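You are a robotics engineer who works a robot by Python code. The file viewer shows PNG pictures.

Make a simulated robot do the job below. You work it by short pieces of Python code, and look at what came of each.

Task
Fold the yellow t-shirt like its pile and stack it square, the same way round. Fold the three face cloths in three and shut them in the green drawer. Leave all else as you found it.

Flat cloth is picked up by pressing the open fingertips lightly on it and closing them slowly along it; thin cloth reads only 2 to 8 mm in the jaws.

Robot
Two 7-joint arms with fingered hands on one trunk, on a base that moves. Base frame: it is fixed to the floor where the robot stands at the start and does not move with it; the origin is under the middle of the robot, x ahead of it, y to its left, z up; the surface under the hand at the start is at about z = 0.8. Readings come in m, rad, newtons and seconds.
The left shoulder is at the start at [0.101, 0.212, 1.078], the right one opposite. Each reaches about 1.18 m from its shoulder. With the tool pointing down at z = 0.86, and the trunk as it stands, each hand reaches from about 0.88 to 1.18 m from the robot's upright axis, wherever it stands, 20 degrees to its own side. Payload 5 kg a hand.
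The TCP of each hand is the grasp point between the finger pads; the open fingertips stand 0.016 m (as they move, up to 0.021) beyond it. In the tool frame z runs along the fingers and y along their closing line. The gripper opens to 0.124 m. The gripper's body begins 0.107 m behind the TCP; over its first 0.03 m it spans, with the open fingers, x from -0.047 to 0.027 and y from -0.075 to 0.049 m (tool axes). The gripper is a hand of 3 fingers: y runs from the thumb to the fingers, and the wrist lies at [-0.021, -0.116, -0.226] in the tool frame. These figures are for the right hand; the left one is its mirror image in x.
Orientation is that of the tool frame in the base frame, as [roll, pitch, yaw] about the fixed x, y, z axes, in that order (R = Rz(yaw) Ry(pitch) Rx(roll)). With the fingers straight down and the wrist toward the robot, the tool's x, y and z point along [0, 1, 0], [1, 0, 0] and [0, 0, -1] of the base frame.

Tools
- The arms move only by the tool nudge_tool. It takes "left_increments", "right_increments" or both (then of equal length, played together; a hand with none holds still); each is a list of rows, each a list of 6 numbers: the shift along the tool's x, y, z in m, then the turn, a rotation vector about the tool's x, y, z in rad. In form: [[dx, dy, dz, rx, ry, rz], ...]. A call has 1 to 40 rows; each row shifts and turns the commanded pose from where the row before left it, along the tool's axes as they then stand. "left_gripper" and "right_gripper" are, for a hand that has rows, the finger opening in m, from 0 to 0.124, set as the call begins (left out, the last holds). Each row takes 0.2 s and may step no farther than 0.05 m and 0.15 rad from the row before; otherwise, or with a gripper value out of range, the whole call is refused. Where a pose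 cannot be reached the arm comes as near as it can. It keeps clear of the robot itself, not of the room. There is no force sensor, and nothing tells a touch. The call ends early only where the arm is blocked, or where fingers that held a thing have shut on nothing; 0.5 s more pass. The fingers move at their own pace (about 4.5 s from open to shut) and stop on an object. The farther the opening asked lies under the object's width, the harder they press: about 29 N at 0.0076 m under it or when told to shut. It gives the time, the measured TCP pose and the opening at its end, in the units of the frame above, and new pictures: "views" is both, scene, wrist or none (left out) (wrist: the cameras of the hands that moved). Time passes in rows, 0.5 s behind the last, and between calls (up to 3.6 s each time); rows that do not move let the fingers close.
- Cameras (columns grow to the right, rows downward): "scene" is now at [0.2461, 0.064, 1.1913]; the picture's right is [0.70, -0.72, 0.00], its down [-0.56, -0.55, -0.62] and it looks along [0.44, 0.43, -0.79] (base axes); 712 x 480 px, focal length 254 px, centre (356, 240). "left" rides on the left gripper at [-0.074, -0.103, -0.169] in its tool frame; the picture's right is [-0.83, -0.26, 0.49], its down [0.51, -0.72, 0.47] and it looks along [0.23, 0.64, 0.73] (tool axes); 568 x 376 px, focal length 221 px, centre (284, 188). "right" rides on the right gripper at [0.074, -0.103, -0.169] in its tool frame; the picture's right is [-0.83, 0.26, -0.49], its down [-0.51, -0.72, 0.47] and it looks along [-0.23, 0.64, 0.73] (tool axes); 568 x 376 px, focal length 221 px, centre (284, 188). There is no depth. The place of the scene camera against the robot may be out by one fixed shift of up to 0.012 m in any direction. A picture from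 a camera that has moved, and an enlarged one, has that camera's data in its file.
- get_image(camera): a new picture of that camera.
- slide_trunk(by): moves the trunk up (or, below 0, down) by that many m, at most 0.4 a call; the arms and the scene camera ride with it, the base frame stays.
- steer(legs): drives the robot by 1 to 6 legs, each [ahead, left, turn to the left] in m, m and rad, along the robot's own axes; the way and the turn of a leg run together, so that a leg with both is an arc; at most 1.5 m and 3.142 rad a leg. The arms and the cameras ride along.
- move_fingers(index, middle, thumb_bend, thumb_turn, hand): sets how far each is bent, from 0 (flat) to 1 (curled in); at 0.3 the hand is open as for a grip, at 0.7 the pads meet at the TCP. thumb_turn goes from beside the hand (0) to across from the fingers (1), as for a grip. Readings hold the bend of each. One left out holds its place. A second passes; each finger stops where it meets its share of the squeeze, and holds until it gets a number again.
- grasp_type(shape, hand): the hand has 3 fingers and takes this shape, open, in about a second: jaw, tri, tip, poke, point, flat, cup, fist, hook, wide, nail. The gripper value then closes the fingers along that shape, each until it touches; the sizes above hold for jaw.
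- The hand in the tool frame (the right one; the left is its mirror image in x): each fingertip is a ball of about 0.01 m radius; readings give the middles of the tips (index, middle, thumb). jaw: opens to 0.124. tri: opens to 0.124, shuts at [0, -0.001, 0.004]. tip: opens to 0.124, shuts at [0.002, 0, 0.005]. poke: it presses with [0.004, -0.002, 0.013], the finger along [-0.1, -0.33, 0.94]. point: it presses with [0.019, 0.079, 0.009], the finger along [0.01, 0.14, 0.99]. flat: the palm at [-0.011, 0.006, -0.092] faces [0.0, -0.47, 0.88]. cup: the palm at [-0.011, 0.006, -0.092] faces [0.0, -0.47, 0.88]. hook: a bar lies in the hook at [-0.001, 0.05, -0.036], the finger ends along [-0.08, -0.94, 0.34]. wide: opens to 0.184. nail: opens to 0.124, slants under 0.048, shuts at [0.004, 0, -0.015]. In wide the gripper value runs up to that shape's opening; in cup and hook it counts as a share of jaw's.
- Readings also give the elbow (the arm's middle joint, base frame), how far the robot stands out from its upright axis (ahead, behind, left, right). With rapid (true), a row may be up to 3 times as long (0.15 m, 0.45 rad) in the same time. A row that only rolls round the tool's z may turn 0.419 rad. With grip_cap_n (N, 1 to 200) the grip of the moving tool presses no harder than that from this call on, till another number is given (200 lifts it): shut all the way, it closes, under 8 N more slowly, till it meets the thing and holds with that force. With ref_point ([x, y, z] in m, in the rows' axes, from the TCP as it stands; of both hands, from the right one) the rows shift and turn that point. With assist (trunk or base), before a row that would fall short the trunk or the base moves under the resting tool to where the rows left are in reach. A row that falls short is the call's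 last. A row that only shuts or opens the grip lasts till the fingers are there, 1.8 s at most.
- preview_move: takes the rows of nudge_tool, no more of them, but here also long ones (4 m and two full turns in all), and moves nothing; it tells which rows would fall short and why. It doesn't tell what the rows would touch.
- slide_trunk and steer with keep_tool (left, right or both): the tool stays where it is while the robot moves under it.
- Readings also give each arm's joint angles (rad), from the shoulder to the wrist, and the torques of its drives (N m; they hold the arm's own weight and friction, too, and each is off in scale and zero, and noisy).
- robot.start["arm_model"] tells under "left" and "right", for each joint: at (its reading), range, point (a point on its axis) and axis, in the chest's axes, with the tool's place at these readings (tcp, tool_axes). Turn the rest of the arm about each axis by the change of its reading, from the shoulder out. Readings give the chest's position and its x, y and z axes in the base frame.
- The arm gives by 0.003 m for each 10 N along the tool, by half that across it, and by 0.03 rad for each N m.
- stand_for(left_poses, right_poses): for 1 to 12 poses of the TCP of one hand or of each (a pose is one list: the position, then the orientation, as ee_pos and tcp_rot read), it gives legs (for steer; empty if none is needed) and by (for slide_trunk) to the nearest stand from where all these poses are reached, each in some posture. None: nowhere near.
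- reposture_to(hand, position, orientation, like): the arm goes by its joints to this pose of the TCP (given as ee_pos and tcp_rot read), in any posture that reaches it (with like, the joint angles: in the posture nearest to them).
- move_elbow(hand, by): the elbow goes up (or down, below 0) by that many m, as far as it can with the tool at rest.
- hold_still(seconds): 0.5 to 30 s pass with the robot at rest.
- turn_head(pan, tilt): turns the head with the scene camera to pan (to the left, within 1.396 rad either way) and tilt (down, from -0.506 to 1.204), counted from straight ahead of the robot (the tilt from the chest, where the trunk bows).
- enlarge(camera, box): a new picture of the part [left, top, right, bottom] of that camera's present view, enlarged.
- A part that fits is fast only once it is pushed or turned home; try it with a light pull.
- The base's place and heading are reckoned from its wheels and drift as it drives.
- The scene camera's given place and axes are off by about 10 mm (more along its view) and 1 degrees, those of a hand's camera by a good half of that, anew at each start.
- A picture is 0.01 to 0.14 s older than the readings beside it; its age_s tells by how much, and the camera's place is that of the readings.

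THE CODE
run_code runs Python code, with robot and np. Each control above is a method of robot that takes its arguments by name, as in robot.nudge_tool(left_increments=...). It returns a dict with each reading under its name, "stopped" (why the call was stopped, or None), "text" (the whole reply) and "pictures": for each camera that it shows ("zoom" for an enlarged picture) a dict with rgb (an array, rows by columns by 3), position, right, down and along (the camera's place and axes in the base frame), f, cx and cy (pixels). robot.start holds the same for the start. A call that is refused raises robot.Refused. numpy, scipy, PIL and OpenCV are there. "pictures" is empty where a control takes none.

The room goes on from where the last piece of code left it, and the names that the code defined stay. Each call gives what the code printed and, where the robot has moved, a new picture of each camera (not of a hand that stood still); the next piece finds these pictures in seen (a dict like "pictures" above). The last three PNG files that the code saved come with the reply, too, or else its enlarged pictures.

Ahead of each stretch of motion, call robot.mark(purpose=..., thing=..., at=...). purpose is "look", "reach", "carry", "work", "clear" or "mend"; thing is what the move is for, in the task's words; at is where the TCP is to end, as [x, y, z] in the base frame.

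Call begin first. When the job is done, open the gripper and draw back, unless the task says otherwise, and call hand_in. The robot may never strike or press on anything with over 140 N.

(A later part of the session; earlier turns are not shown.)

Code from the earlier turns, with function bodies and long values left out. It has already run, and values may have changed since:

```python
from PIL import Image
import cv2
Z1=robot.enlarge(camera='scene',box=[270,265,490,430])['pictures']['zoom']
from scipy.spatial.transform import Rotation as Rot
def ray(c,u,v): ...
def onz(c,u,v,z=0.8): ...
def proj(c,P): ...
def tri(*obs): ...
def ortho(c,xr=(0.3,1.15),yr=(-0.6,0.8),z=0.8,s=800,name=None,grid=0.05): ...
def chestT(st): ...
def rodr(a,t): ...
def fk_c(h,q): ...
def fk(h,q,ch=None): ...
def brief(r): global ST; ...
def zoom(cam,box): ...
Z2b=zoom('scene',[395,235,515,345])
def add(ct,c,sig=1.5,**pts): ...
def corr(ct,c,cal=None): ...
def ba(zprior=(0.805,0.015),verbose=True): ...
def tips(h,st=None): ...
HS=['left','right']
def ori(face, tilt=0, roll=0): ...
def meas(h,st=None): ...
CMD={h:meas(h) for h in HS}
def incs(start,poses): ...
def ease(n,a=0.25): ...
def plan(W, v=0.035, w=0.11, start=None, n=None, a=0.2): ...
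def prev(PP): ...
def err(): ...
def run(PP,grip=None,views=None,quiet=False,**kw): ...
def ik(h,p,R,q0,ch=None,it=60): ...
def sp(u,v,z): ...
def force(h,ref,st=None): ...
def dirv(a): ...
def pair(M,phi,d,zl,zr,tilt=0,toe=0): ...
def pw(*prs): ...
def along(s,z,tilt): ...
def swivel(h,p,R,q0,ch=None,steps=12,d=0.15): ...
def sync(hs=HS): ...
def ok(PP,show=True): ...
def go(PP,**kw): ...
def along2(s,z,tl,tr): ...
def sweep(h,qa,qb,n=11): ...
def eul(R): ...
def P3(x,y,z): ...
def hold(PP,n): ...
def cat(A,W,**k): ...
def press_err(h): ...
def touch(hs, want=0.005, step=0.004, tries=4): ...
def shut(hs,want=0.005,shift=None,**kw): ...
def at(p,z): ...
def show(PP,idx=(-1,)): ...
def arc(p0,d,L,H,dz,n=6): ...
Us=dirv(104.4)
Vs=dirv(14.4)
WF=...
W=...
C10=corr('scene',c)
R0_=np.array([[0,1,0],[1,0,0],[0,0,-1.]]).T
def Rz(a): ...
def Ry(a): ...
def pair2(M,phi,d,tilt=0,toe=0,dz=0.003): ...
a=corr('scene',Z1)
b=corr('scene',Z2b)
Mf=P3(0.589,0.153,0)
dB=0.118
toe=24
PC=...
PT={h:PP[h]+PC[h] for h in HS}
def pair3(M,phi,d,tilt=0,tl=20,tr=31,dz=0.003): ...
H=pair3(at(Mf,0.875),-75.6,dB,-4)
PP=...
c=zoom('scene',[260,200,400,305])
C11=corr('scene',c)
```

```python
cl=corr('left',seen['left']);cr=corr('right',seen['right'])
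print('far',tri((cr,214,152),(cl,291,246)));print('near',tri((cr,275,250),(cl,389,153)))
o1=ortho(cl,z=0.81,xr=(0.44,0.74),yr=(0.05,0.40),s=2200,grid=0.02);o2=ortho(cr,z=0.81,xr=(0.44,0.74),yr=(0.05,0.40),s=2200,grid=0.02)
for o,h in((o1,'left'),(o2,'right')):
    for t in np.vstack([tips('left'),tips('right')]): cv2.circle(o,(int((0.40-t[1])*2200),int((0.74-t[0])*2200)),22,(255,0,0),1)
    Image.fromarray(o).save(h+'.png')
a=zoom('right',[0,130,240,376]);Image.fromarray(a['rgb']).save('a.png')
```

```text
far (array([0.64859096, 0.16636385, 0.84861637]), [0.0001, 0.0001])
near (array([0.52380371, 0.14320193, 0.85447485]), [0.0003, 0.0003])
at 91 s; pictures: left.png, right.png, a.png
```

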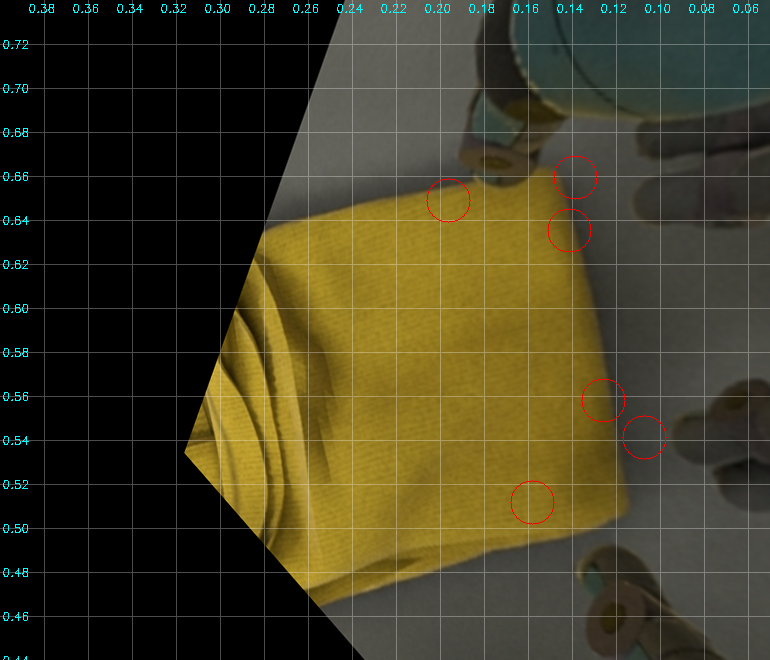

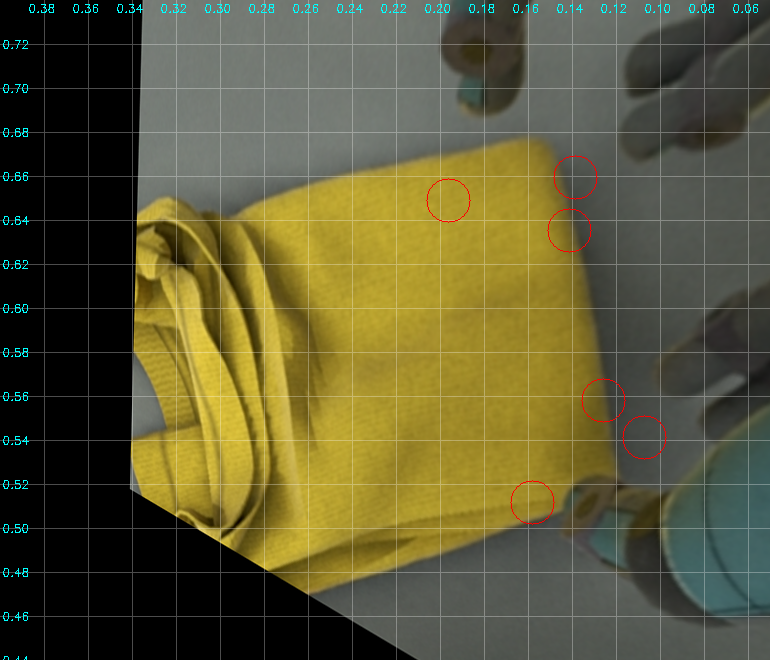

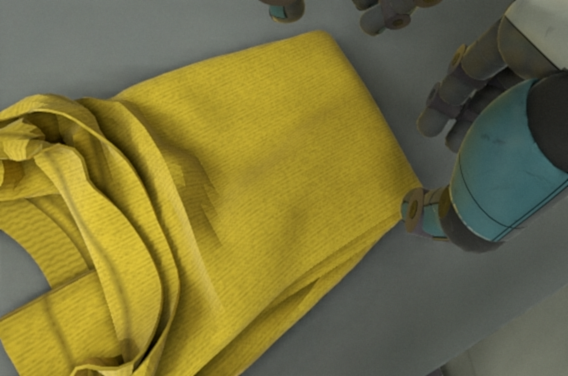

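```python
Mg=Mf-Us*0.009+Vs*0.003;dB=0.106
G1=pair3(at(Mg,0.845),-77,dB,-4,19,29);G2=pair3(at(Mg,0.8115),-77,dB,-4,19,29,dz=0.004)
PP=plan(pw(G1,G2),v=0.014)
robot.mark(purpose="reach",thing="yellow t-shirt",at=G2[1][0].tolist())
r=go(PP)
a=zoom('right',[160,120,400,320]);b=zoom('left',[200,130,440,330]);c=zoom('scene',[270,235,370,300])
```

```text
t 92.4 stopped None
left [0.6457, 0.1563, 0.8146] [-3.075, 0.021, -0.103] w 0.0379 q [0.892, 0.62, -0.81, 1.482, 1.4, -1.374, -1.145] elb [0.296, 0.4681, 1.0511]
right [0.5426, 0.1335, 0.8201] [-3.082, -0.04, 0.738] w 0.037 q [1.271, 0.154, -1.674, 1.707, 0.616, -1.895, 2.403] elb [0.4378, -0.2498, 1.111]
chest [0.0043, -0.0007, 1.3587] [0.9752, 0.0, -0.2215] base [0.0029, -0.0018, -0.005] trunk [-0.536, 0.027]
left err mm [-0.1 -0.7  3.1] deg [ 0.  -0.1  0.1] tq [44.59, 17.03, 4.86, 9.1, 1.05, 0.37, -0.36] tips [[-0.009, 0.0278, 0.0043], [0.0152, 0.0281, 0.0039], [0.0006, -0.029, 0.0023]]
right err mm [0.1 0.4 4.6] deg [ 0.2 -0.3  0.3] tq [30.76, -3.8, 9.41, 4.34, 0.12, -0.29, 0.02] tips [[0.0093, 0.0269, 0.0055], [-0.0159, 0.0279, 0.0051], [0.0003, -0.0287, 0.0033]]
at 93 s; pictures: scene, right, left, 135_zoom.png, 136_zoom.png, 137_zoom.png
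```

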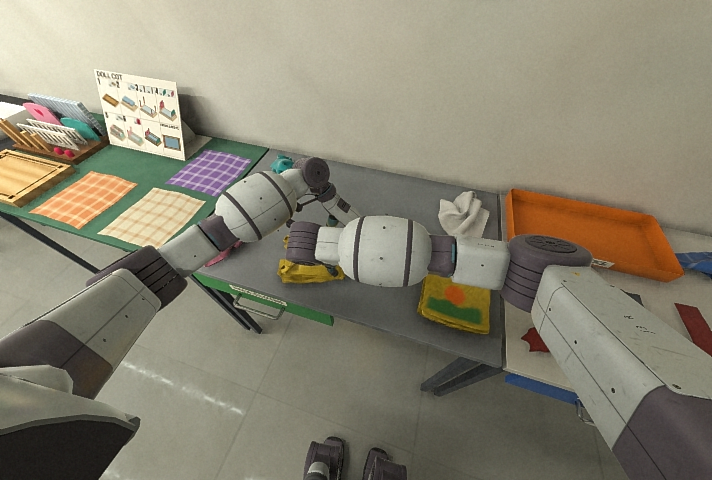

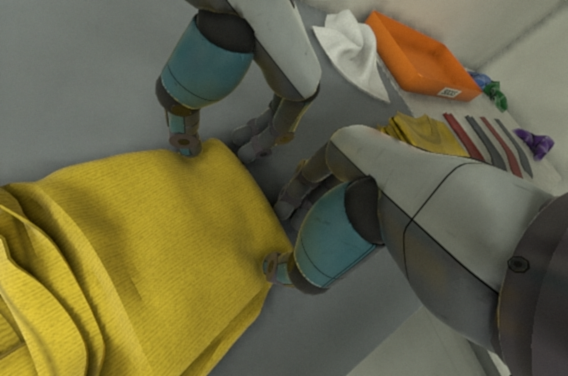

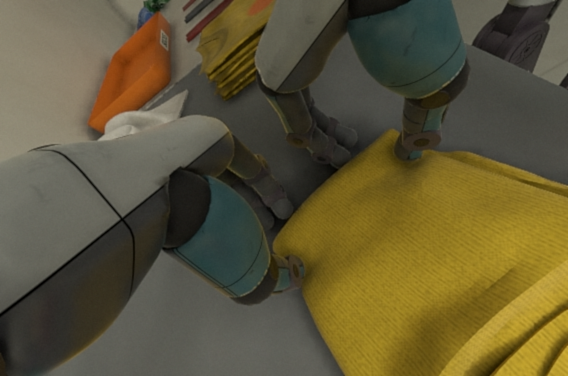

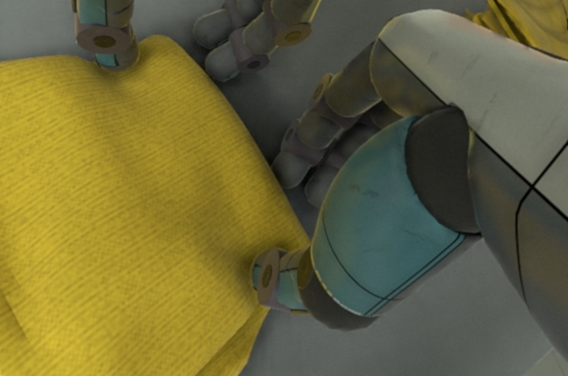

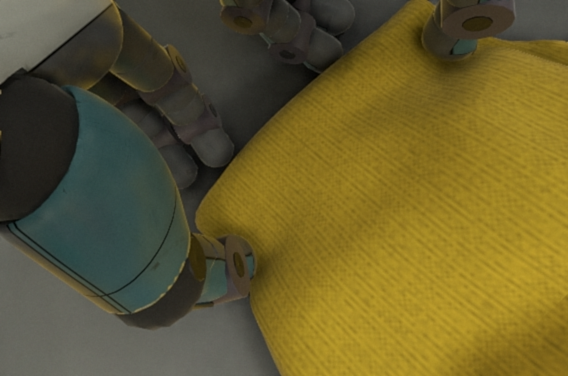

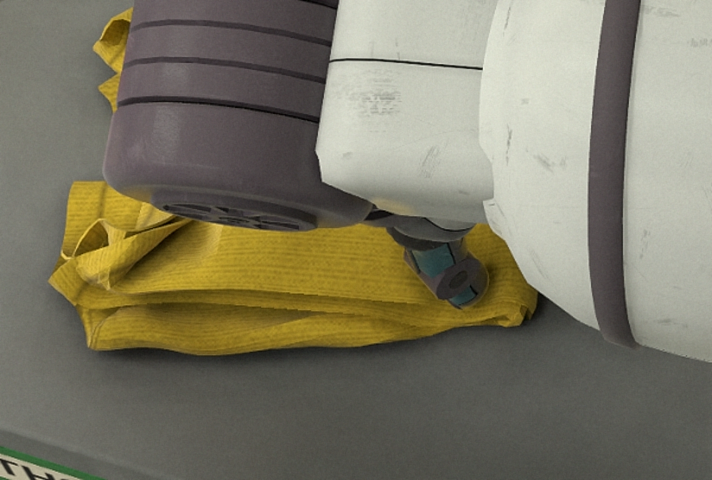

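```python
sh={h:-0.014*CMD[h][1][:,1]*[1,1,0] for h in HS}
r=shut(HS,want=0.0035,shift=sh)
a=zoom('right',[160,120,400,320]);b=zoom('left',[200,130,440,330]);c=zoom('scene',[270,235,370,300])
```

```text
t 99.8 stopped None
left [0.6466, 0.1688, 0.8145] [-3.079, 0.023, -0.101] w 0.0 q [0.888, 0.634, -0.799, 1.478, 1.415, -1.379, -1.162] elb [0.2929, 0.4739, 1.0531]
right [0.5365, 0.1427, 0.821] [-3.084, -0.044, 0.732] w 0.0 q [1.264, 0.136, -1.67, 1.705, 0.609, -1.915, 2.416] elb [0.437, -0.2411, 1.107]
chest [0.0059, -0.0007, 1.3584] [0.9746, 0.0, -0.2238] base [0.003, -0.0018, -0.005] trunk [-0.536, 0.027]
left err mm [-0.7 -2.   3.4] deg [-0.2  0.   0.2] tq [49.2, 20.81, 6.74, 6.94, -1.07, 1.1, -0.8] tips [[-0.0103, 0.0042, 0.005], [0.0162, -0.0047, 0.001], [0.001, -0.0126, 0.0025]]
right err mm [ 3.4 -0.8  4.4] deg [ 0.2 -0.6 -0. ] tq [29.07, -7.0, 9.26, 8.6, 1.27, 0.27, -0.35] tips [[0.0078, 0.0013, 0.0041], [-0.0155, 0.0007, 0.0042], [0.0004, -0.0202, 0.0032]]
at 100 s; pictures: scene, right, left, 140_zoom.png, 141_zoom.png, 142_zoom.png
```

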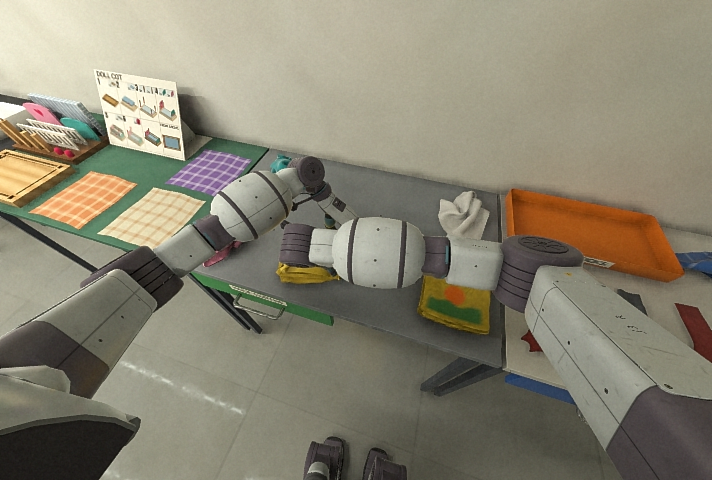

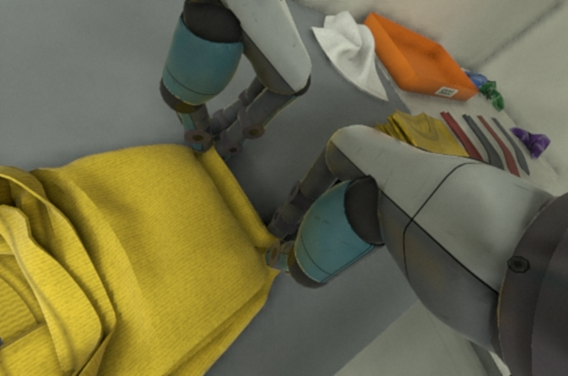

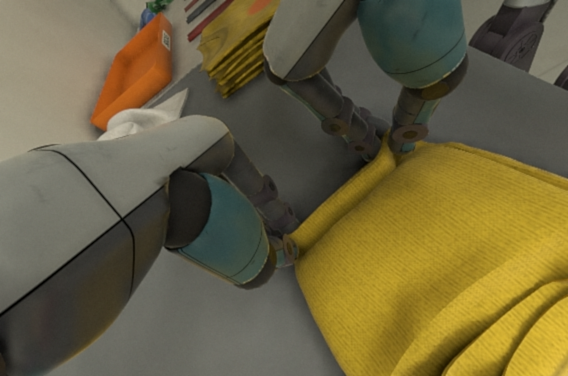

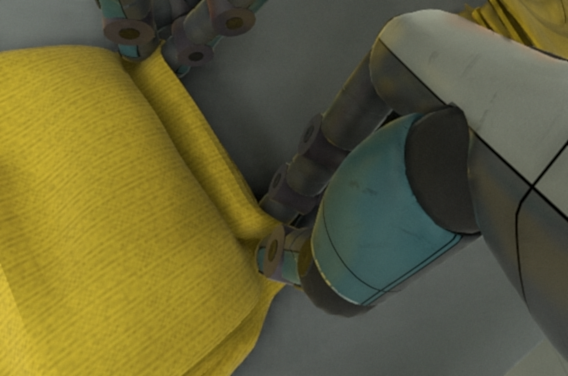

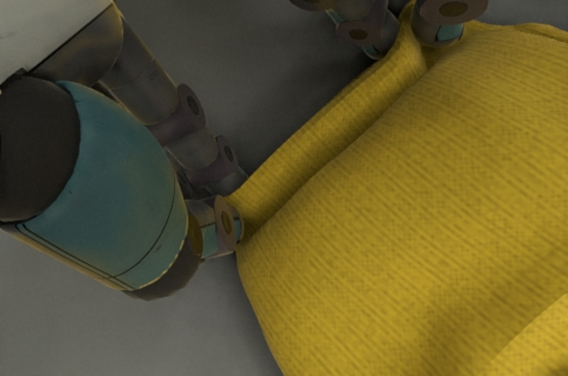

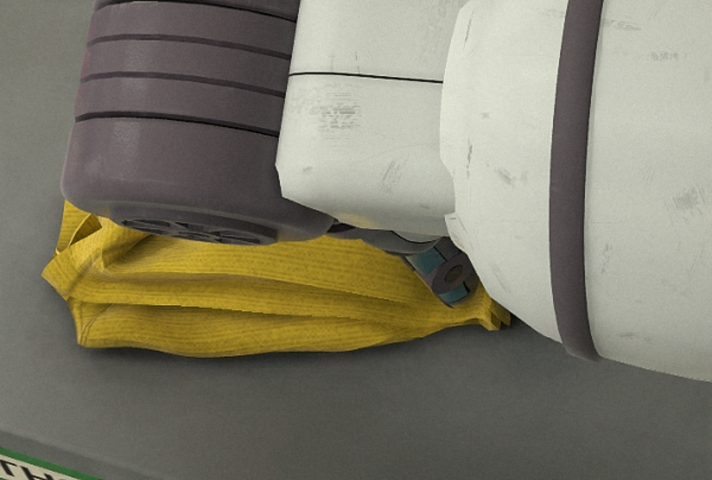

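```python
pl,pr_=meas('left')[0],meas('right')[0]
dB=np.linalg.norm((pl-pr_)[:2]);Mg=(pl+pr_)/2;phi0=np.degrees(np.arctan2(*(pl-pr_)[1::-1]))-90;print(dB,Mg,phi0)
def pb(x,y,z,phi,tilt=0,tl=21,tr=27): return pair3(P3(x,y,z),phi,dB,tilt,tl,tr,dz=0.005)
PP=plan(pw(pb(Mg[0],Mg[1],0.85,phi0+2,-2,19,29),pb(0.595,0.14,0.97,-62,0,20,28),pb(0.62,0.03,1.085,-38),pb(0.655,-0.205,1.11,-7)),v=0.028,w=0.09)
robot.mark(purpose="carry",thing="yellow t-shirt",at=[0.44,-0.185,0.885])
r=go(PP)
c=zoom('scene',[400,130,560,340])
```

```text
0.11315131461896497 [0.59155 0.15575 0.81775] -76.66379874448015
t 105.9 stopped None
left [0.6627, -0.1479, 1.111] [3.138, -0.002, 1.082] w 0.0 q [1.213, 0.208, -0.922, 1.843, 0.613, -1.651, 0.648] elb [0.4339, 0.282, 1.1108]
right [0.6481, -0.2603, 1.1151] [3.135, 0.005, 1.922] w 0.0 q [2.0, 1.173, -1.843, 2.077, 1.189, -0.922, 0.702] elb [0.2419, -0.639, 1.388]
chest [0.0072, 0.0001, 1.3585] [0.9744, -0.0001, -0.2247] base [0.003, -0.0018, -0.005] trunk [-0.536, 0.027]
left err mm [0.8 0.9 1. ] deg [ 0.  -0.2 -0. ] tq [57.93, -2.99, 8.15, 9.56, -1.05, 1.35, -0.41] tips [[-0.0103, 0.0042, 0.005], [0.0153, -0.0043, 0.0013], [0.0023, -0.0114, 0.0025]]
right err mm [-0.   0.9  0.1] deg [-0.1 -0.5  0.1] tq [29.44, -4.1, 16.83, -0.2, -0.66, 0.75, 0.1] tips [[0.0079, 0.0014, 0.0051], [-0.015, -0.0001, 0.0037], [0.0024, -0.0186, 0.0045]]
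at 106 s; pictures: scene, right, left, 146_zoom.png
```

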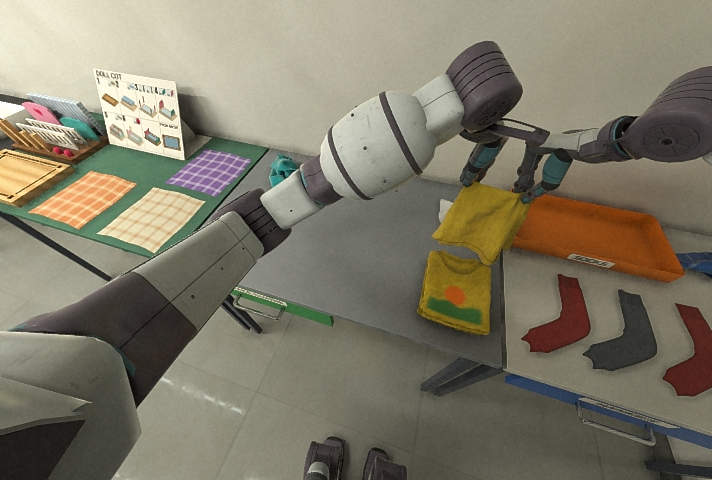

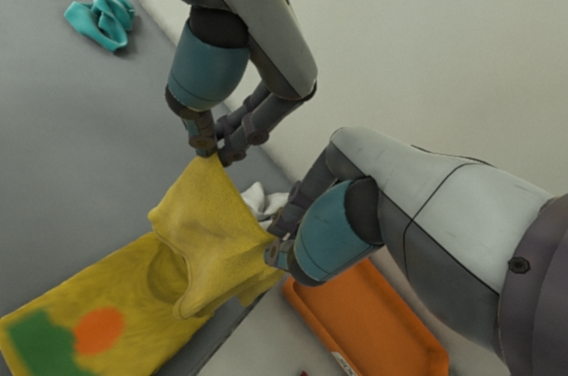

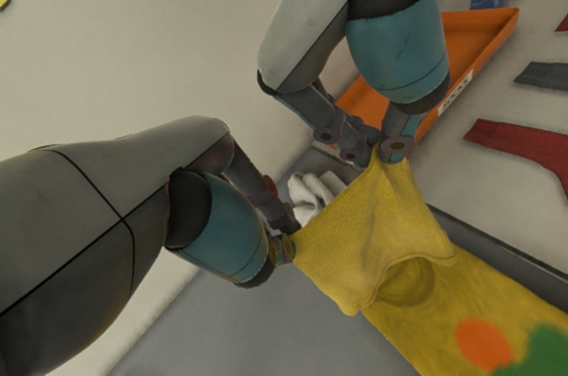

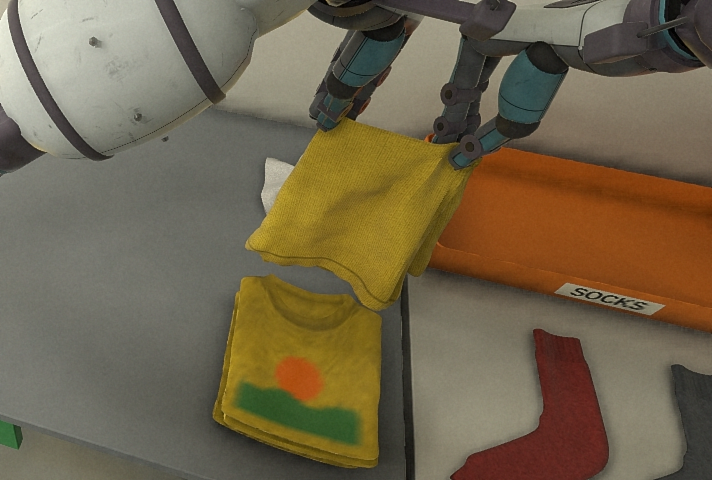

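```python
c=zoom('scene',[420,170,550,280]);cs=corr('scene',c)
a=zoom('right',[120,140,330,330]);b=zoom('left',[270,140,480,330]);cr=corr('right',a);cl=corr('left',b)
```

```text
at 107 s; pictures: 148_zoom.png, 149_zoom.png, 150_zoom.png
```

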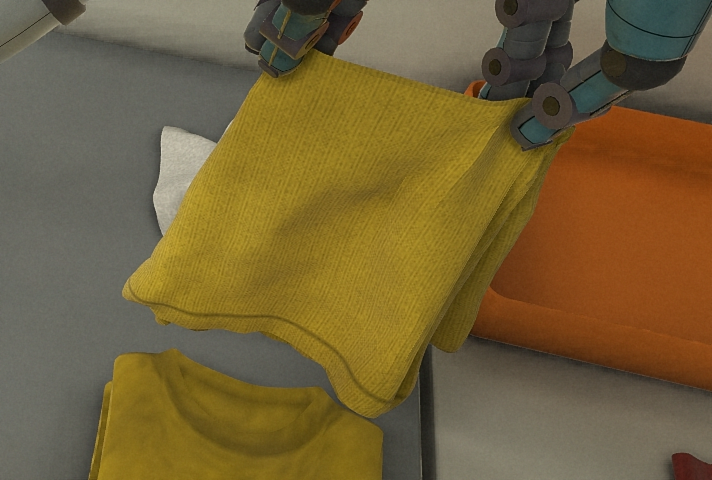

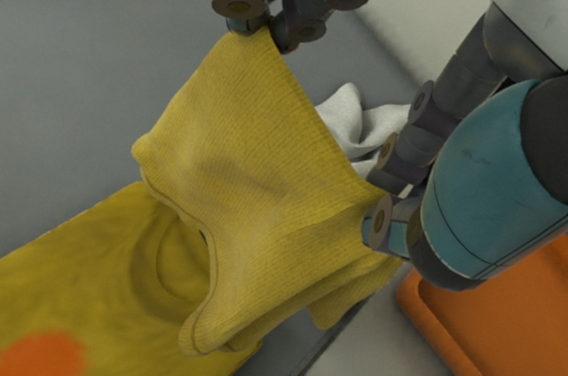

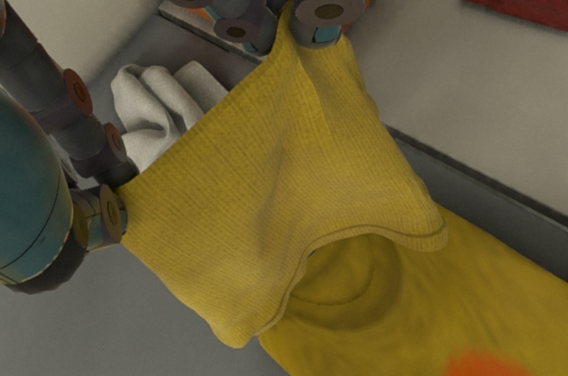

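```python
print('hemL',tri((cs,123,293),(cr,132,152),(cl,233,347)))
print('hemR',tri((cs,375,417),(cr,190,354),(cl,445,243)))
print('shR',tri((cs,452,352),(cr,324,330)))
print('hemmid',tri((cs,290,335),(cr,207,240),(cl,325,245)))
print('topR',tri((cs,573,132),(cr,402,262)), 'topL',tri((cs,263,72),(cl,122,240),(cr,228,33)))
print('pile fl',tri((cs,116,357),(cr,137,182)),'pile fr',tri((cs,382,431),(cr,262,343)), onz(cr,137,182,0.845),onz(cr,262,343,0.85),onz(cl,432,205,0.85))
```

```text
hemL (array([ 0.62972293, -0.11126936,  0.91503715]), [0.0072, 0.0078, 0.0008])
hemR (array([ 0.56295892, -0.25377816,  0.92427587]), [0.0014, 0.0037, 0.0045])
shR (array([ 0.63954876, -0.32344749,  0.9024606 ]), [0.0038, 0.0038])
hemmid (array([ 0.6165749 , -0.20788885,  0.92442597]), [0.0013, 0.0004, 0.0011])
topR (array([ 0.62355792, -0.28223792,  1.10752162]), [0.0009, 0.0009]) topL (array([ 0.65181925, -0.13908498,  1.09288424]), [0.0033, 0.0015, 0.0032])
pile fl (array([ 0.62965083, -0.12042614,  0.84832792]), [0.0039, 0.0039]) pile fr (array([ 0.61289803, -0.30221126,  0.83948606]), [0.0032, 0.0032]) [ 0.62769783 -0.12280106  0.845     ] [ 0.60932196 -0.30311215  0.85      ] [ 0.58697559 -0.28962516  0.85      ]
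at 107 s; pictures: none, as the robot has not moved
```

```python
fP=dirv(-6.5);lP=dirv(83.5);N0=P3(0.428,-0.185,0)
def onp(s,z,tilt,l=0.012,phi=-4): 
    p=N0+fP*s+lP*l;return pb(p[0],p[1],z,phi,tilt)
PP=plan(pw(onp(0.268,1.075,0),onp(0.262,1.045,2),onp(0.21,1.036,6),onp(0.15,1.015,12),onp(0.092,0.968,20),onp(0.042,0.915,28)),v=0.02)
show(PP)
r=go(PP)
c=zoom('scene',[390,215,530,345])
```

```text
left 21 [ 0.75  0.44 -1.37  2.24 -0.4  -1.42  0.98] 0.0 elb [0.26 0.39 0.97] wr [ 0.29 -0.05  1.07]
right 21 [ 1.33  1.33 -1.98  2.45 -0.49 -0.97  1.53] 0.0 elb [ 0.15 -0.67  1.28] wr [ 0.27 -0.29  1.08]
t 111.6 stopped None
left [0.4758, -0.1211, 0.9151] [2.687, -0.166, 1.173] w 0.0 q [0.75, 0.442, -1.363, 2.246, -0.398, -1.417, 0.97] elb [0.2558, 0.3851, 0.9691]
right [0.4681, -0.2349, 0.9193] [2.698, 0.217, 1.923] w 0.0 q [1.33, 1.328, -1.977, 2.447, -0.487, -0.967, 1.524] elb [0.152, -0.6679, 1.2741]
chest [0.0075, -0.0, 1.3581] [0.9741, -0.0001, -0.2262] base [0.003, -0.0018, -0.005] trunk [-0.536, 0.027]
left err mm [0.8 0.3 0.1] deg [-0.   0.4 -0. ] tq [31.97, 1.0, 4.43, 16.68, -2.21, 0.94, -0.32] tips [[-0.0103, 0.0042, 0.005], [0.0153, -0.0043, 0.0013], [0.0023, -0.0114, 0.0025]]
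right err mm [ 1.  -0.6 -0.7] deg [-0.1 -0.1 -0. ] tq [17.21, 10.44, 9.23, 10.16, -1.29, -0.77, -0.07] tips [[0.0074, 0.0034, 0.0046], [-0.015, -0.0001, 0.0037], [0.002, -0.0178, 0.0034]]
at 112 s; pictures: scene, right, left, 153_zoom.png
```

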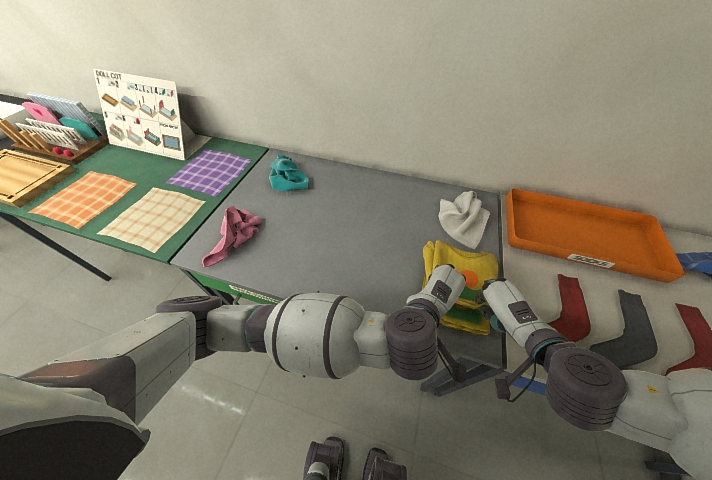

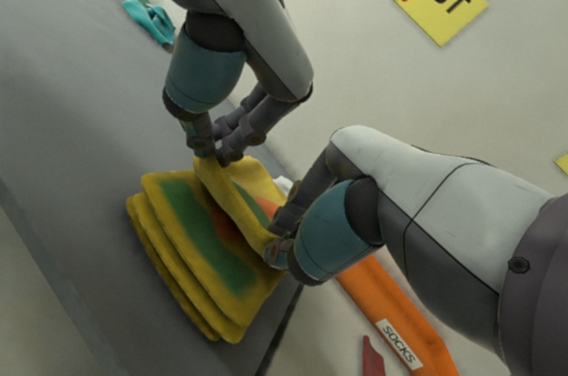

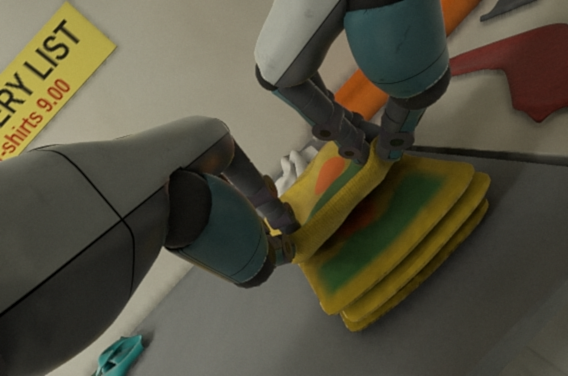

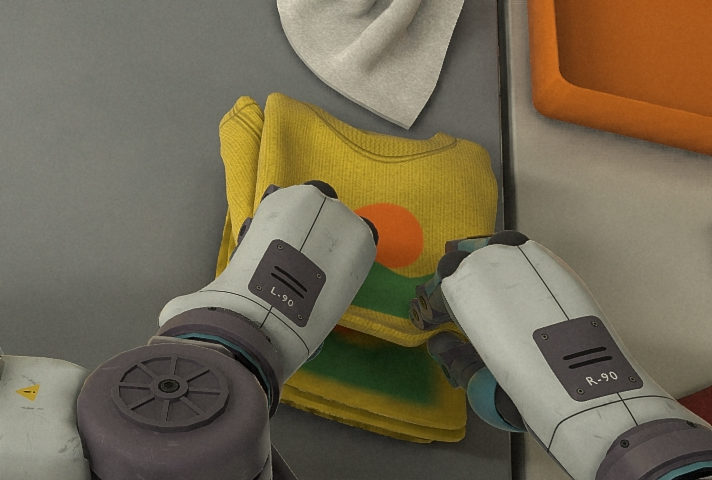

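```python
PO=np.array([[0.443,-0.10],[0.636,-0.118],[0.643,-0.155],[0.627,-0.205],[0.63,-0.255],[0.607,-0.296],[0.418,-0.27],[0.425,-0.185]])
def over(c,z,name='a.png'):
    im=ortho(c,z=z,xr=(0.38,0.72),yr=(-0.38,-0.02),s=2200,grid=0.02)
    cv2.polylines(im,[np.stack([(-0.02-PO[:,1])*2200,(0.72-PO[:,0])*2200],1).astype(np.int32)],True,(255,0,0),1)
    Image.fromarray(im).save(name)
over(corr('scene',c),0.872)
b=zoom('left',[270,110,510,340]);a=zoom('right',[110,130,330,350])
Image.fromarray(b['rgb']).save('b.png');Image.fromarray(a['rgb']).save('c.png')
```

```text
at 112 s; pictures: a.png, b.png, c.png
```

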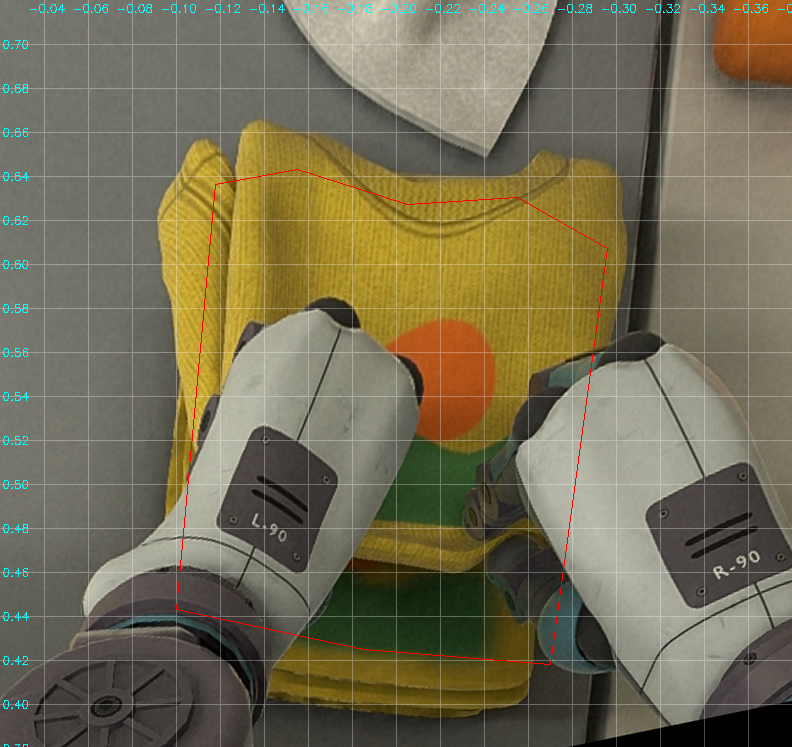

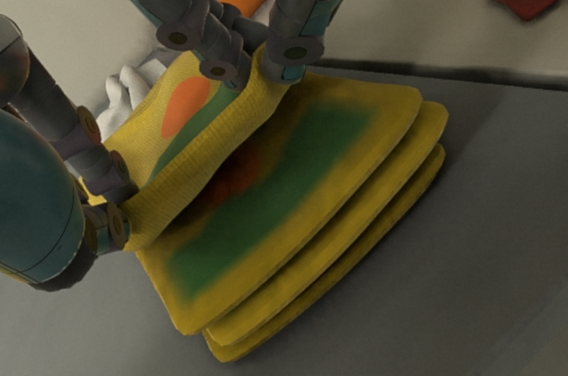

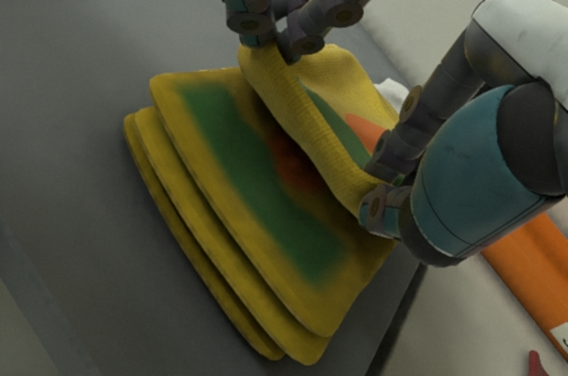

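```python
PP=plan(pw(onp(0.018,0.90,30,0.012,-4.5),onp(0.004,0.884,32,0.011,-5)),v=0.012)
r=go(PP)
c=zoom('scene',[390,215,530,345]);over(corr('scene',c),0.872)
b=zoom('left',[250,110,490,340]);a=zoom('right',[110,110,330,350])
Image.fromarray(b['rgb']).save('b.png');Image.fromarray(a['rgb']).save('c.png')
```

```text
t 113.6 stopped None
left [0.4391, -0.118, 0.8842] [2.611, -0.192, 1.171] w 0.0 q [0.675, 0.475, -1.45, 2.238, -0.6, -1.363, 1.035] elb [0.2221, 0.3989, 0.9569]
right [0.4293, -0.2311, 0.8886] [2.632, 0.249, 1.895] w 0.0 q [1.182, 1.297, -2.014, 2.438, -0.742, -1.089, 1.613] elb [0.1488, -0.6629, 1.2481]
chest [0.0074, -0.0, 1.3581] [0.9741, -0.0001, -0.2259] base [0.003, -0.0018, -0.005] trunk [-0.536, 0.027]
left err mm [0.9 0.2 0.2] deg [-0.  -0.2  0.1] tq [27.34, 2.67, 3.0, 17.33, -1.66, 0.72, -0.31] tips [[-0.0103, 0.0042, 0.005], [0.0153, -0.0043, 0.0013], [0.0023, -0.0114, 0.0025]]
right err mm [ 1.  -0.2 -0.4] deg [-0.3 -0.2  0.2] tq [13.9, 12.21, 7.91, 10.8, -0.82, -0.56, -0.05] tips [[0.0074, 0.0034, 0.0046], [-0.015, -0.0001, 0.0037], [0.002, -0.0178, 0.0034]]
at 114 s; pictures: scene, right, left, a.png, b.png, c.png
```

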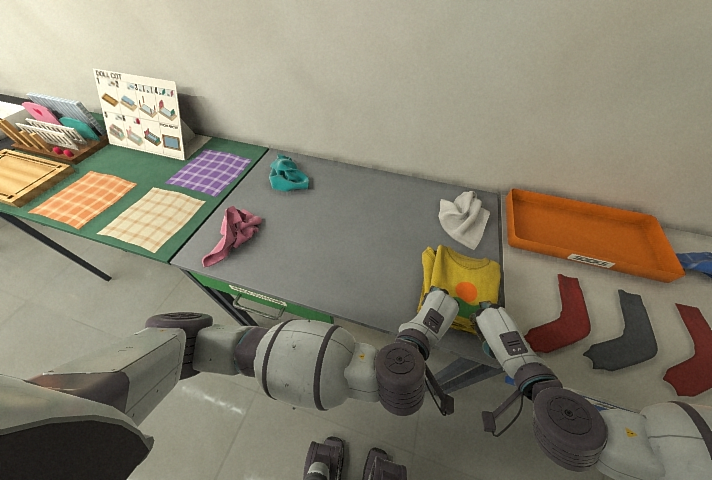

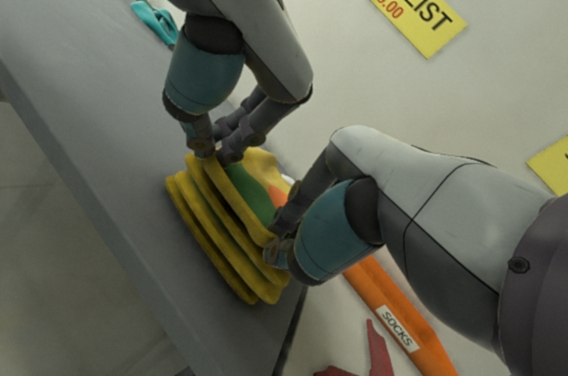

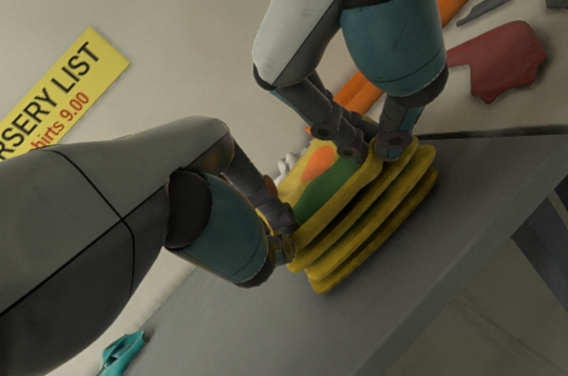

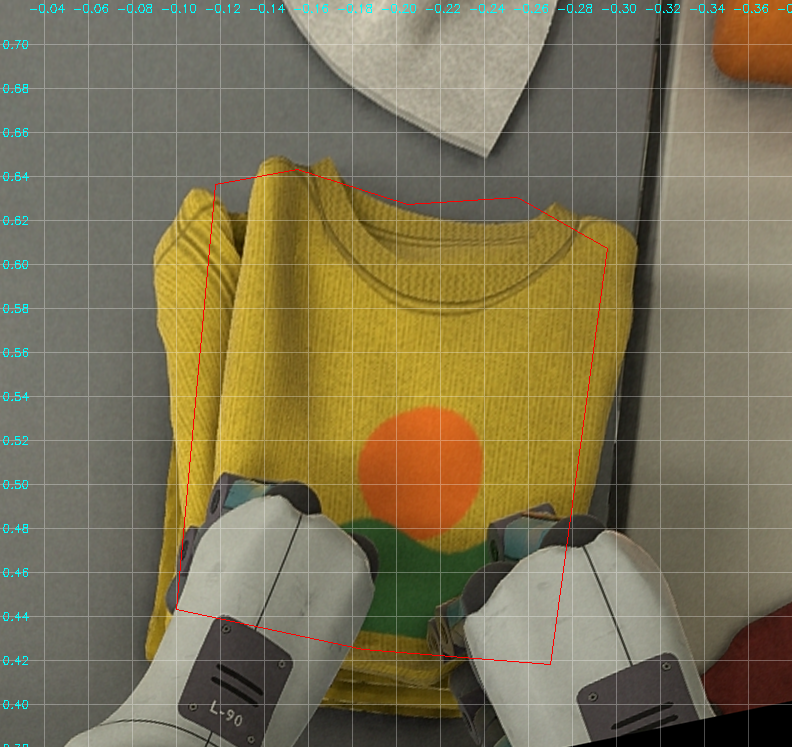

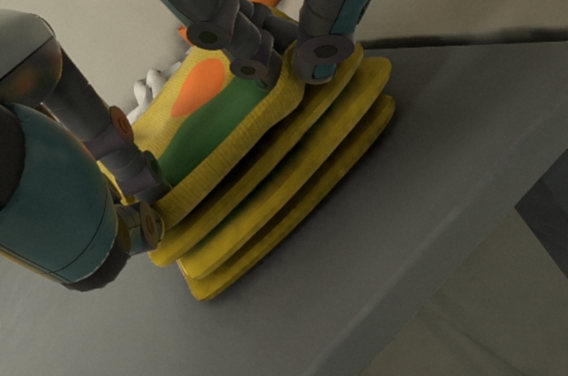

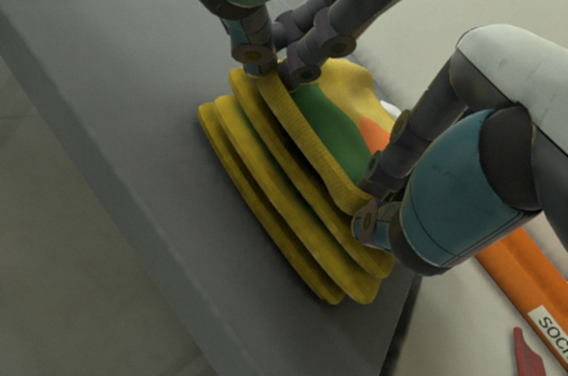

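```python
robot.mark(purpose="clear",thing="yellow t-shirt",at=[0.45,-0.30,0.96])
PP=plan({h:[(CMD[h][0]-CMD[h][1][:,1]*[1,1,0]*0.011+[0,0,0.006],CMD[h][1])] for h in HS},n=6,a=0.05)
PP=cat(PP,{'left':[(PP['left'][-1][0]+[-0.004,0.003,0.04],PP['left'][-1][1]),(P3(0.52,-0.03,0.945),ori(-35,8))],
           'right':[(PP['right'][-1][0]+[0.0,-0.003,0.04],PP['right'][-1][1]),(P3(0.49,-0.33,0.96),ori(30,8))]},v=0.025)
r=go(PP,grip={'left':0.05,'right':0.05})
c=zoom('scene',[400,225,520,345]);C12=corr('scene',c);over(C12,0.872)
L12=seen['left'] if False else None
```

```text
['right hand would fall short: row 9, 10 (row 9: joint 4 at its end (1 is at the shoulder); short by 0.015 m and 0.035 rad; another posture of the arm reaches the last pose; with assist the robot looks for a place from which the rows are in reach)']
Traceback (most recent call last):
  File "code52", line 6, in <module>
    r=go(PP,grip={'left':0.05,'right':0.05})
  File "code26", line 17, in go
    if not ok(PP,False): raise RuntimeError('not in reach; nothing moved')
                         ^^^^^^^^^^^^^^^^^^^^^^^^^^^^^^^^^^^^^^^^^^^^^^^^^
RuntimeError: not in reach; nothing moved
at 114 s; pictures: scene
```

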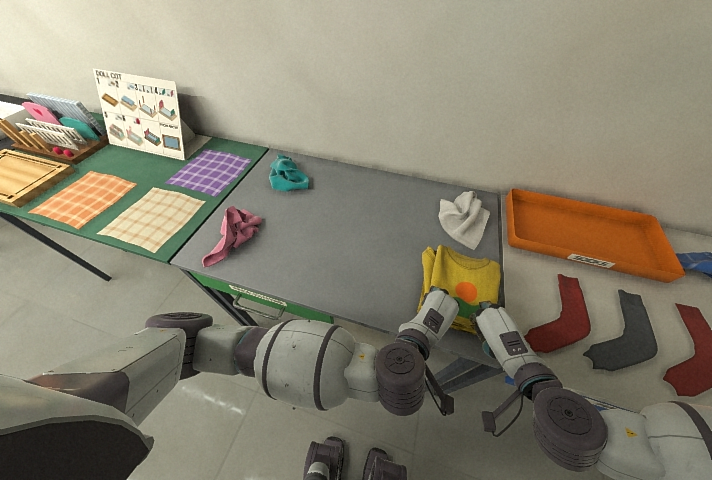

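```python
PP=plan({h:[(CMD[h][0]-CMD[h][1][:,1]*[1,1,0]*0.011+[0,0,0.006],CMD[h][1])] for h in HS},n=6,a=0.05)
PP=cat(PP,{'left':[(PP['left'][-1][0]+[0.0,0.003,0.035],PP['left'][-1][1]),(P3(0.53,-0.02,0.945),ori(-45,8))],
           'right':[(PP['right'][-1][0]+[0.008,-0.006,0.033],Rz(14)@PP['right'][-1][1]),(P3(0.54,-0.35,0.96),ori(50,8))]},v=0.025)
r=go(PP,grip={'left':0.05,'right':0.05},views='both')
V12=r['pictures']
c=zoom('scene',[400,225,520,345]);C12=corr('scene',c);over(C12,0.872)
```

```text
t 117.8 stopped None
left [0.5305, -0.0198, 0.9447] [2.998, 0.003, 0.783] w 0.049 q [1.054, 0.766, -1.239, 2.217, 0.592, -1.03, 0.634] elb [0.306, 0.519, 1.1132]
right [0.5403, -0.3505, 0.9596] [2.998, 0.003, 2.447] w 0.0484 q [1.751, 1.464, -1.953, 2.04, 1.78, -0.456, -0.567] elb [0.11, -0.684, 1.3361]
chest [0.007, 0.0001, 1.358] [0.9741, -0.0002, -0.2261] base [0.0029, -0.0018, -0.005] trunk [-0.536, 0.027]
left err mm [ 0.5  0.2 -0.3] deg [-0.3 -0.  -0.1] tq [43.83, 11.6, 8.54, 10.92, -0.81, 1.64, -0.32] tips [[-0.0086, 0.0352, 0.0045], [0.0162, 0.0347, 0.0056], [-0.0003, -0.0364, 0.004]]
right err mm [ 0.3 -0.5 -0.4] deg [ 0.1 -0.3  0.2] tq [21.33, 0.71, 16.37, 2.92, 0.55, 1.1, 0.2] tips [[0.0097, 0.0349, 0.0049], [-0.0163, 0.0333, 0.0053], [0.0003, -0.0357, 0.0049]]
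at 118 s; pictures: scene, right, left, a.png
```

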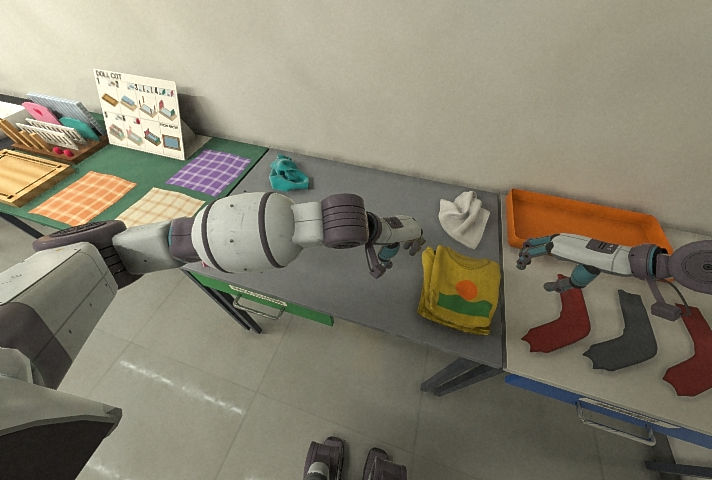

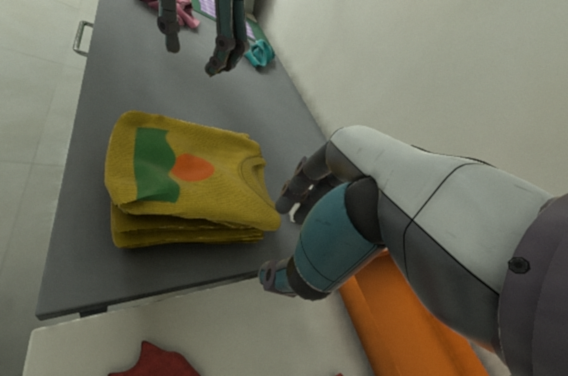

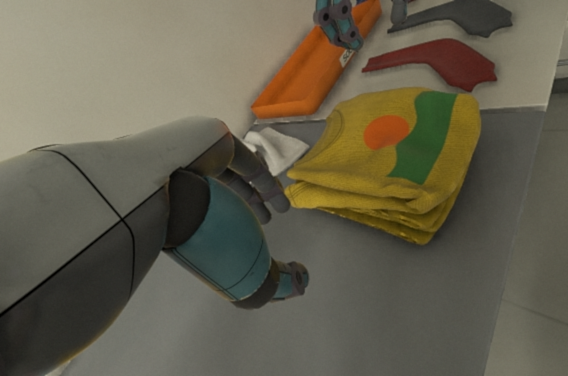

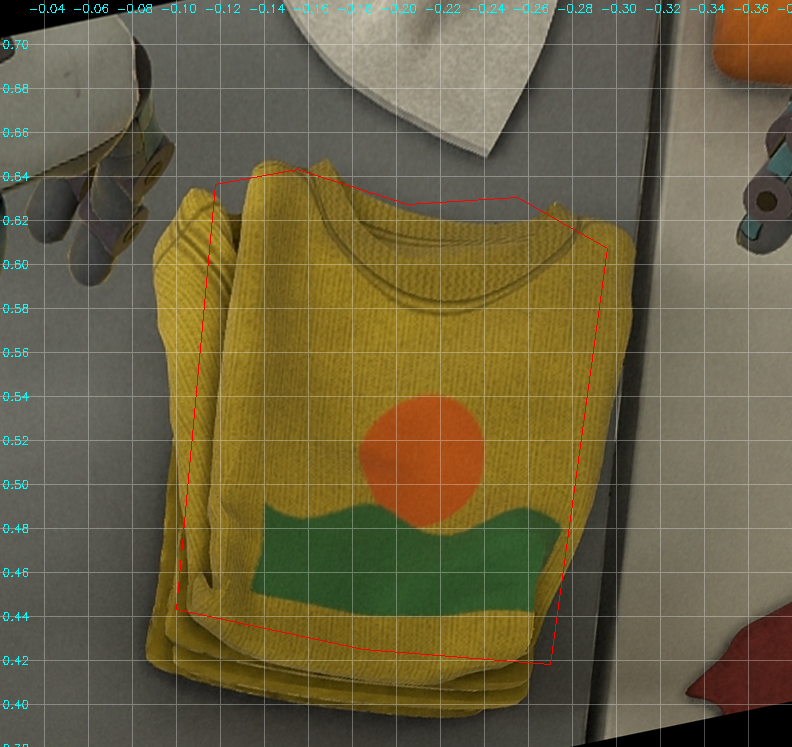

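```python
b=zoom('left',[265,85,495,255]);a=zoom('right',[90,100,300,260])
Image.fromarray(c['rgb']).save('a.png');Image.fromarray(b['rgb']).save('b.png');Image.fromarray(a['rgb']).save('c.png')
cl=corr('left',b);cr=corr('right',a)
```

```text
at 118 s; pictures: a.png, b.png, c.png
```

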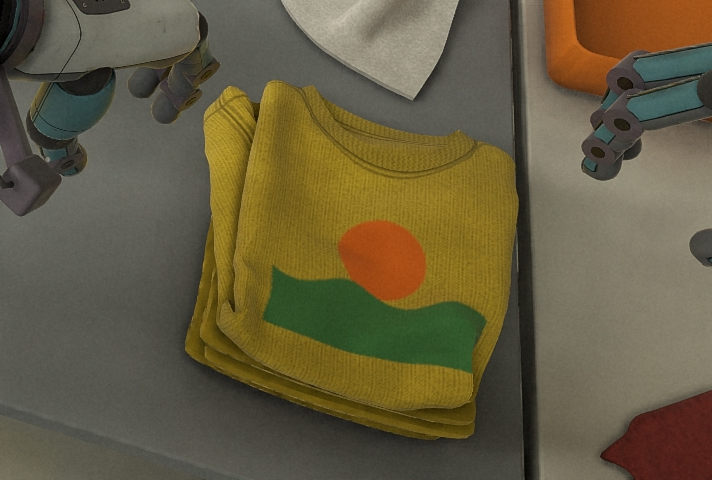

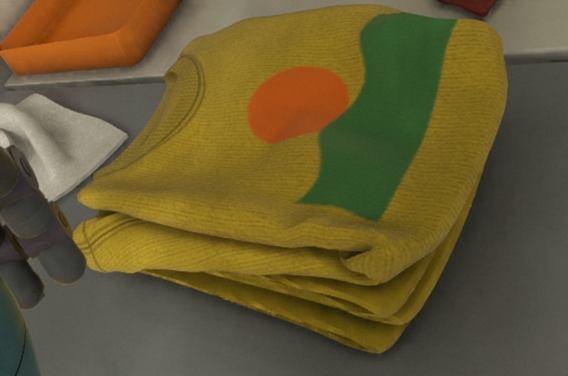

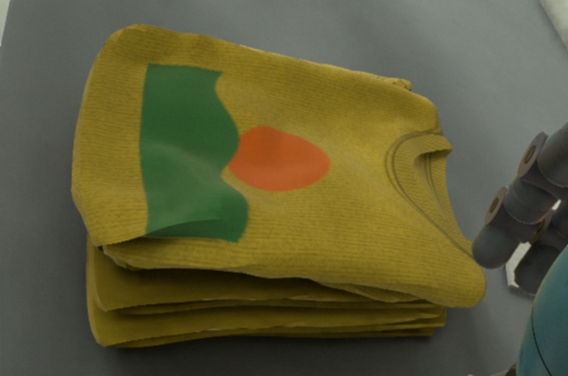

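```python
print('hem',tri((C12,205,118),(cl,92,268)))
print('hemtip',tri((C12,231,87),(cl,75,232),(cr,408,81)))
print('shL',tri((C12,272,81),(cl,78,195),(cr,434,103)))
print('shR',tri((C12,514,163),(cr,482,300)))
print('sun',tri((C12,383,260),(cl,298,104),(cr,277,158)))
print('gL',tri((C12,263,320),(cl,379,221),(cr,148,65)))
print('gR',tri((C12,472,373),(cl,457,20),(cr,147,234)))
print('pile botL',tri((C12,186,352),(cl,382,353)))
print('pile botR',tri((C12,470,437),(cr,100,345)))
```

```text
hem (array([ 0.61228465, -0.09196897,  0.85917366]), [0.002, 0.002])
hemtip (array([ 0.63608099, -0.11114835,  0.86548571]), [0.0024, 0.0028, 0.0042])
shL (array([ 0.64579988, -0.13986108,  0.87119393]), [0.001, 0.003, 0.003])
shR (array([ 0.61138289, -0.31130268,  0.86696707]), [0.0007, 0.0007])
sun (array([ 0.5048572 , -0.20942814,  0.8817276 ]), [0.0006, 0.0033, 0.0029])
gL (array([ 0.45129149, -0.13668976,  0.87183397]), [0.0021, 0.0033, 0.0028])
gR (array([ 0.4371946 , -0.25762986,  0.88645729]), [0.0021, 0.0039, 0.0021])
pile botL (array([ 0.45148878, -0.10093658,  0.80142211]), [0.0023, 0.0023])
pile botR (array([ 0.42007235, -0.27971984,  0.82165731]), [0.001, 0.001])
at 118 s; pictures: none, as the robot has not moved
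```

```python
RL=ori(-96,10);RR=ori(83,10)
robot.mark(purpose="work",thing="yellow t-shirt",at=[0.594,-0.080,0.861])
PP=plan({'left':[(P3(0.59,-0.022,0.90),ori(-85,10)),(P3(0.599,-0.032,0.858),RL)],'right':[(P3(0.57,-0.378,0.91),ori(75,10)),(P3(0.578,-0.372,0.868),RR)]},v=0.025)
PP=cat(PP,{'left':[(P3(0.596,-0.060,0.858),RL),(P3(0.594,-0.080,0.862),RL)],'right':[(P3(0.580,-0.358,0.868),RR),(P3(0.582,-0.344,0.869),RR)]},v=0.008)
r=go(PP)
c=zoom('scene',[400,225,520,345]);over(corr('scene',c),0.868)
b=zoom('left',[215,110,455,300]);a=zoom('right',[130,110,370,300])
Image.fromarray(b['rgb']).save('b.png');Image.fromarray(a['rgb']).save('c.png')
```

```text
t 122.0 stopped None
left [0.5952, -0.0791, 0.8619] [2.965, 0.003, -0.104] w 0.0488 q [1.234, 0.559, -1.405, 1.623, 1.702, -0.84, -0.892] elb [0.3889, 0.4348, 1.1311]
right [0.5829, -0.3449, 0.8692] [2.967, 0.0, 3.018] w 0.0479 q [1.524, 1.192, -1.824, 1.614, 2.417, -0.812, -1.592] elb [0.2261, -0.6431, 1.2881]
chest [0.0073, 0.0001, 1.358] [0.9741, -0.0001, -0.2263] base [0.003, -0.0018, -0.005] trunk [-0.536, 0.027]
left err mm [ 1.2  0.9 -0.1] deg [-0.1  0.2  0. ] tq [54.95, 3.16, 9.66, 10.18, 1.9, 1.52, -0.27] tips [[-0.0078, 0.0343, 0.0053], [0.0159, 0.032, 0.0049], [-0.0003, -0.0364, 0.004]]
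right err mm [ 0.9 -0.9  0.2] deg [ 0.  -0.  -0.1] tq [29.3, 5.72, 16.0, 3.89, 1.46, -0.28, 0.35] tips [[0.0093, 0.0335, 0.0042], [-0.0163, 0.0333, 0.0053], [0.0003, -0.0357, 0.0049]]
at 123 s; pictures: scene, right, left, a.png, b.png, c.png
```

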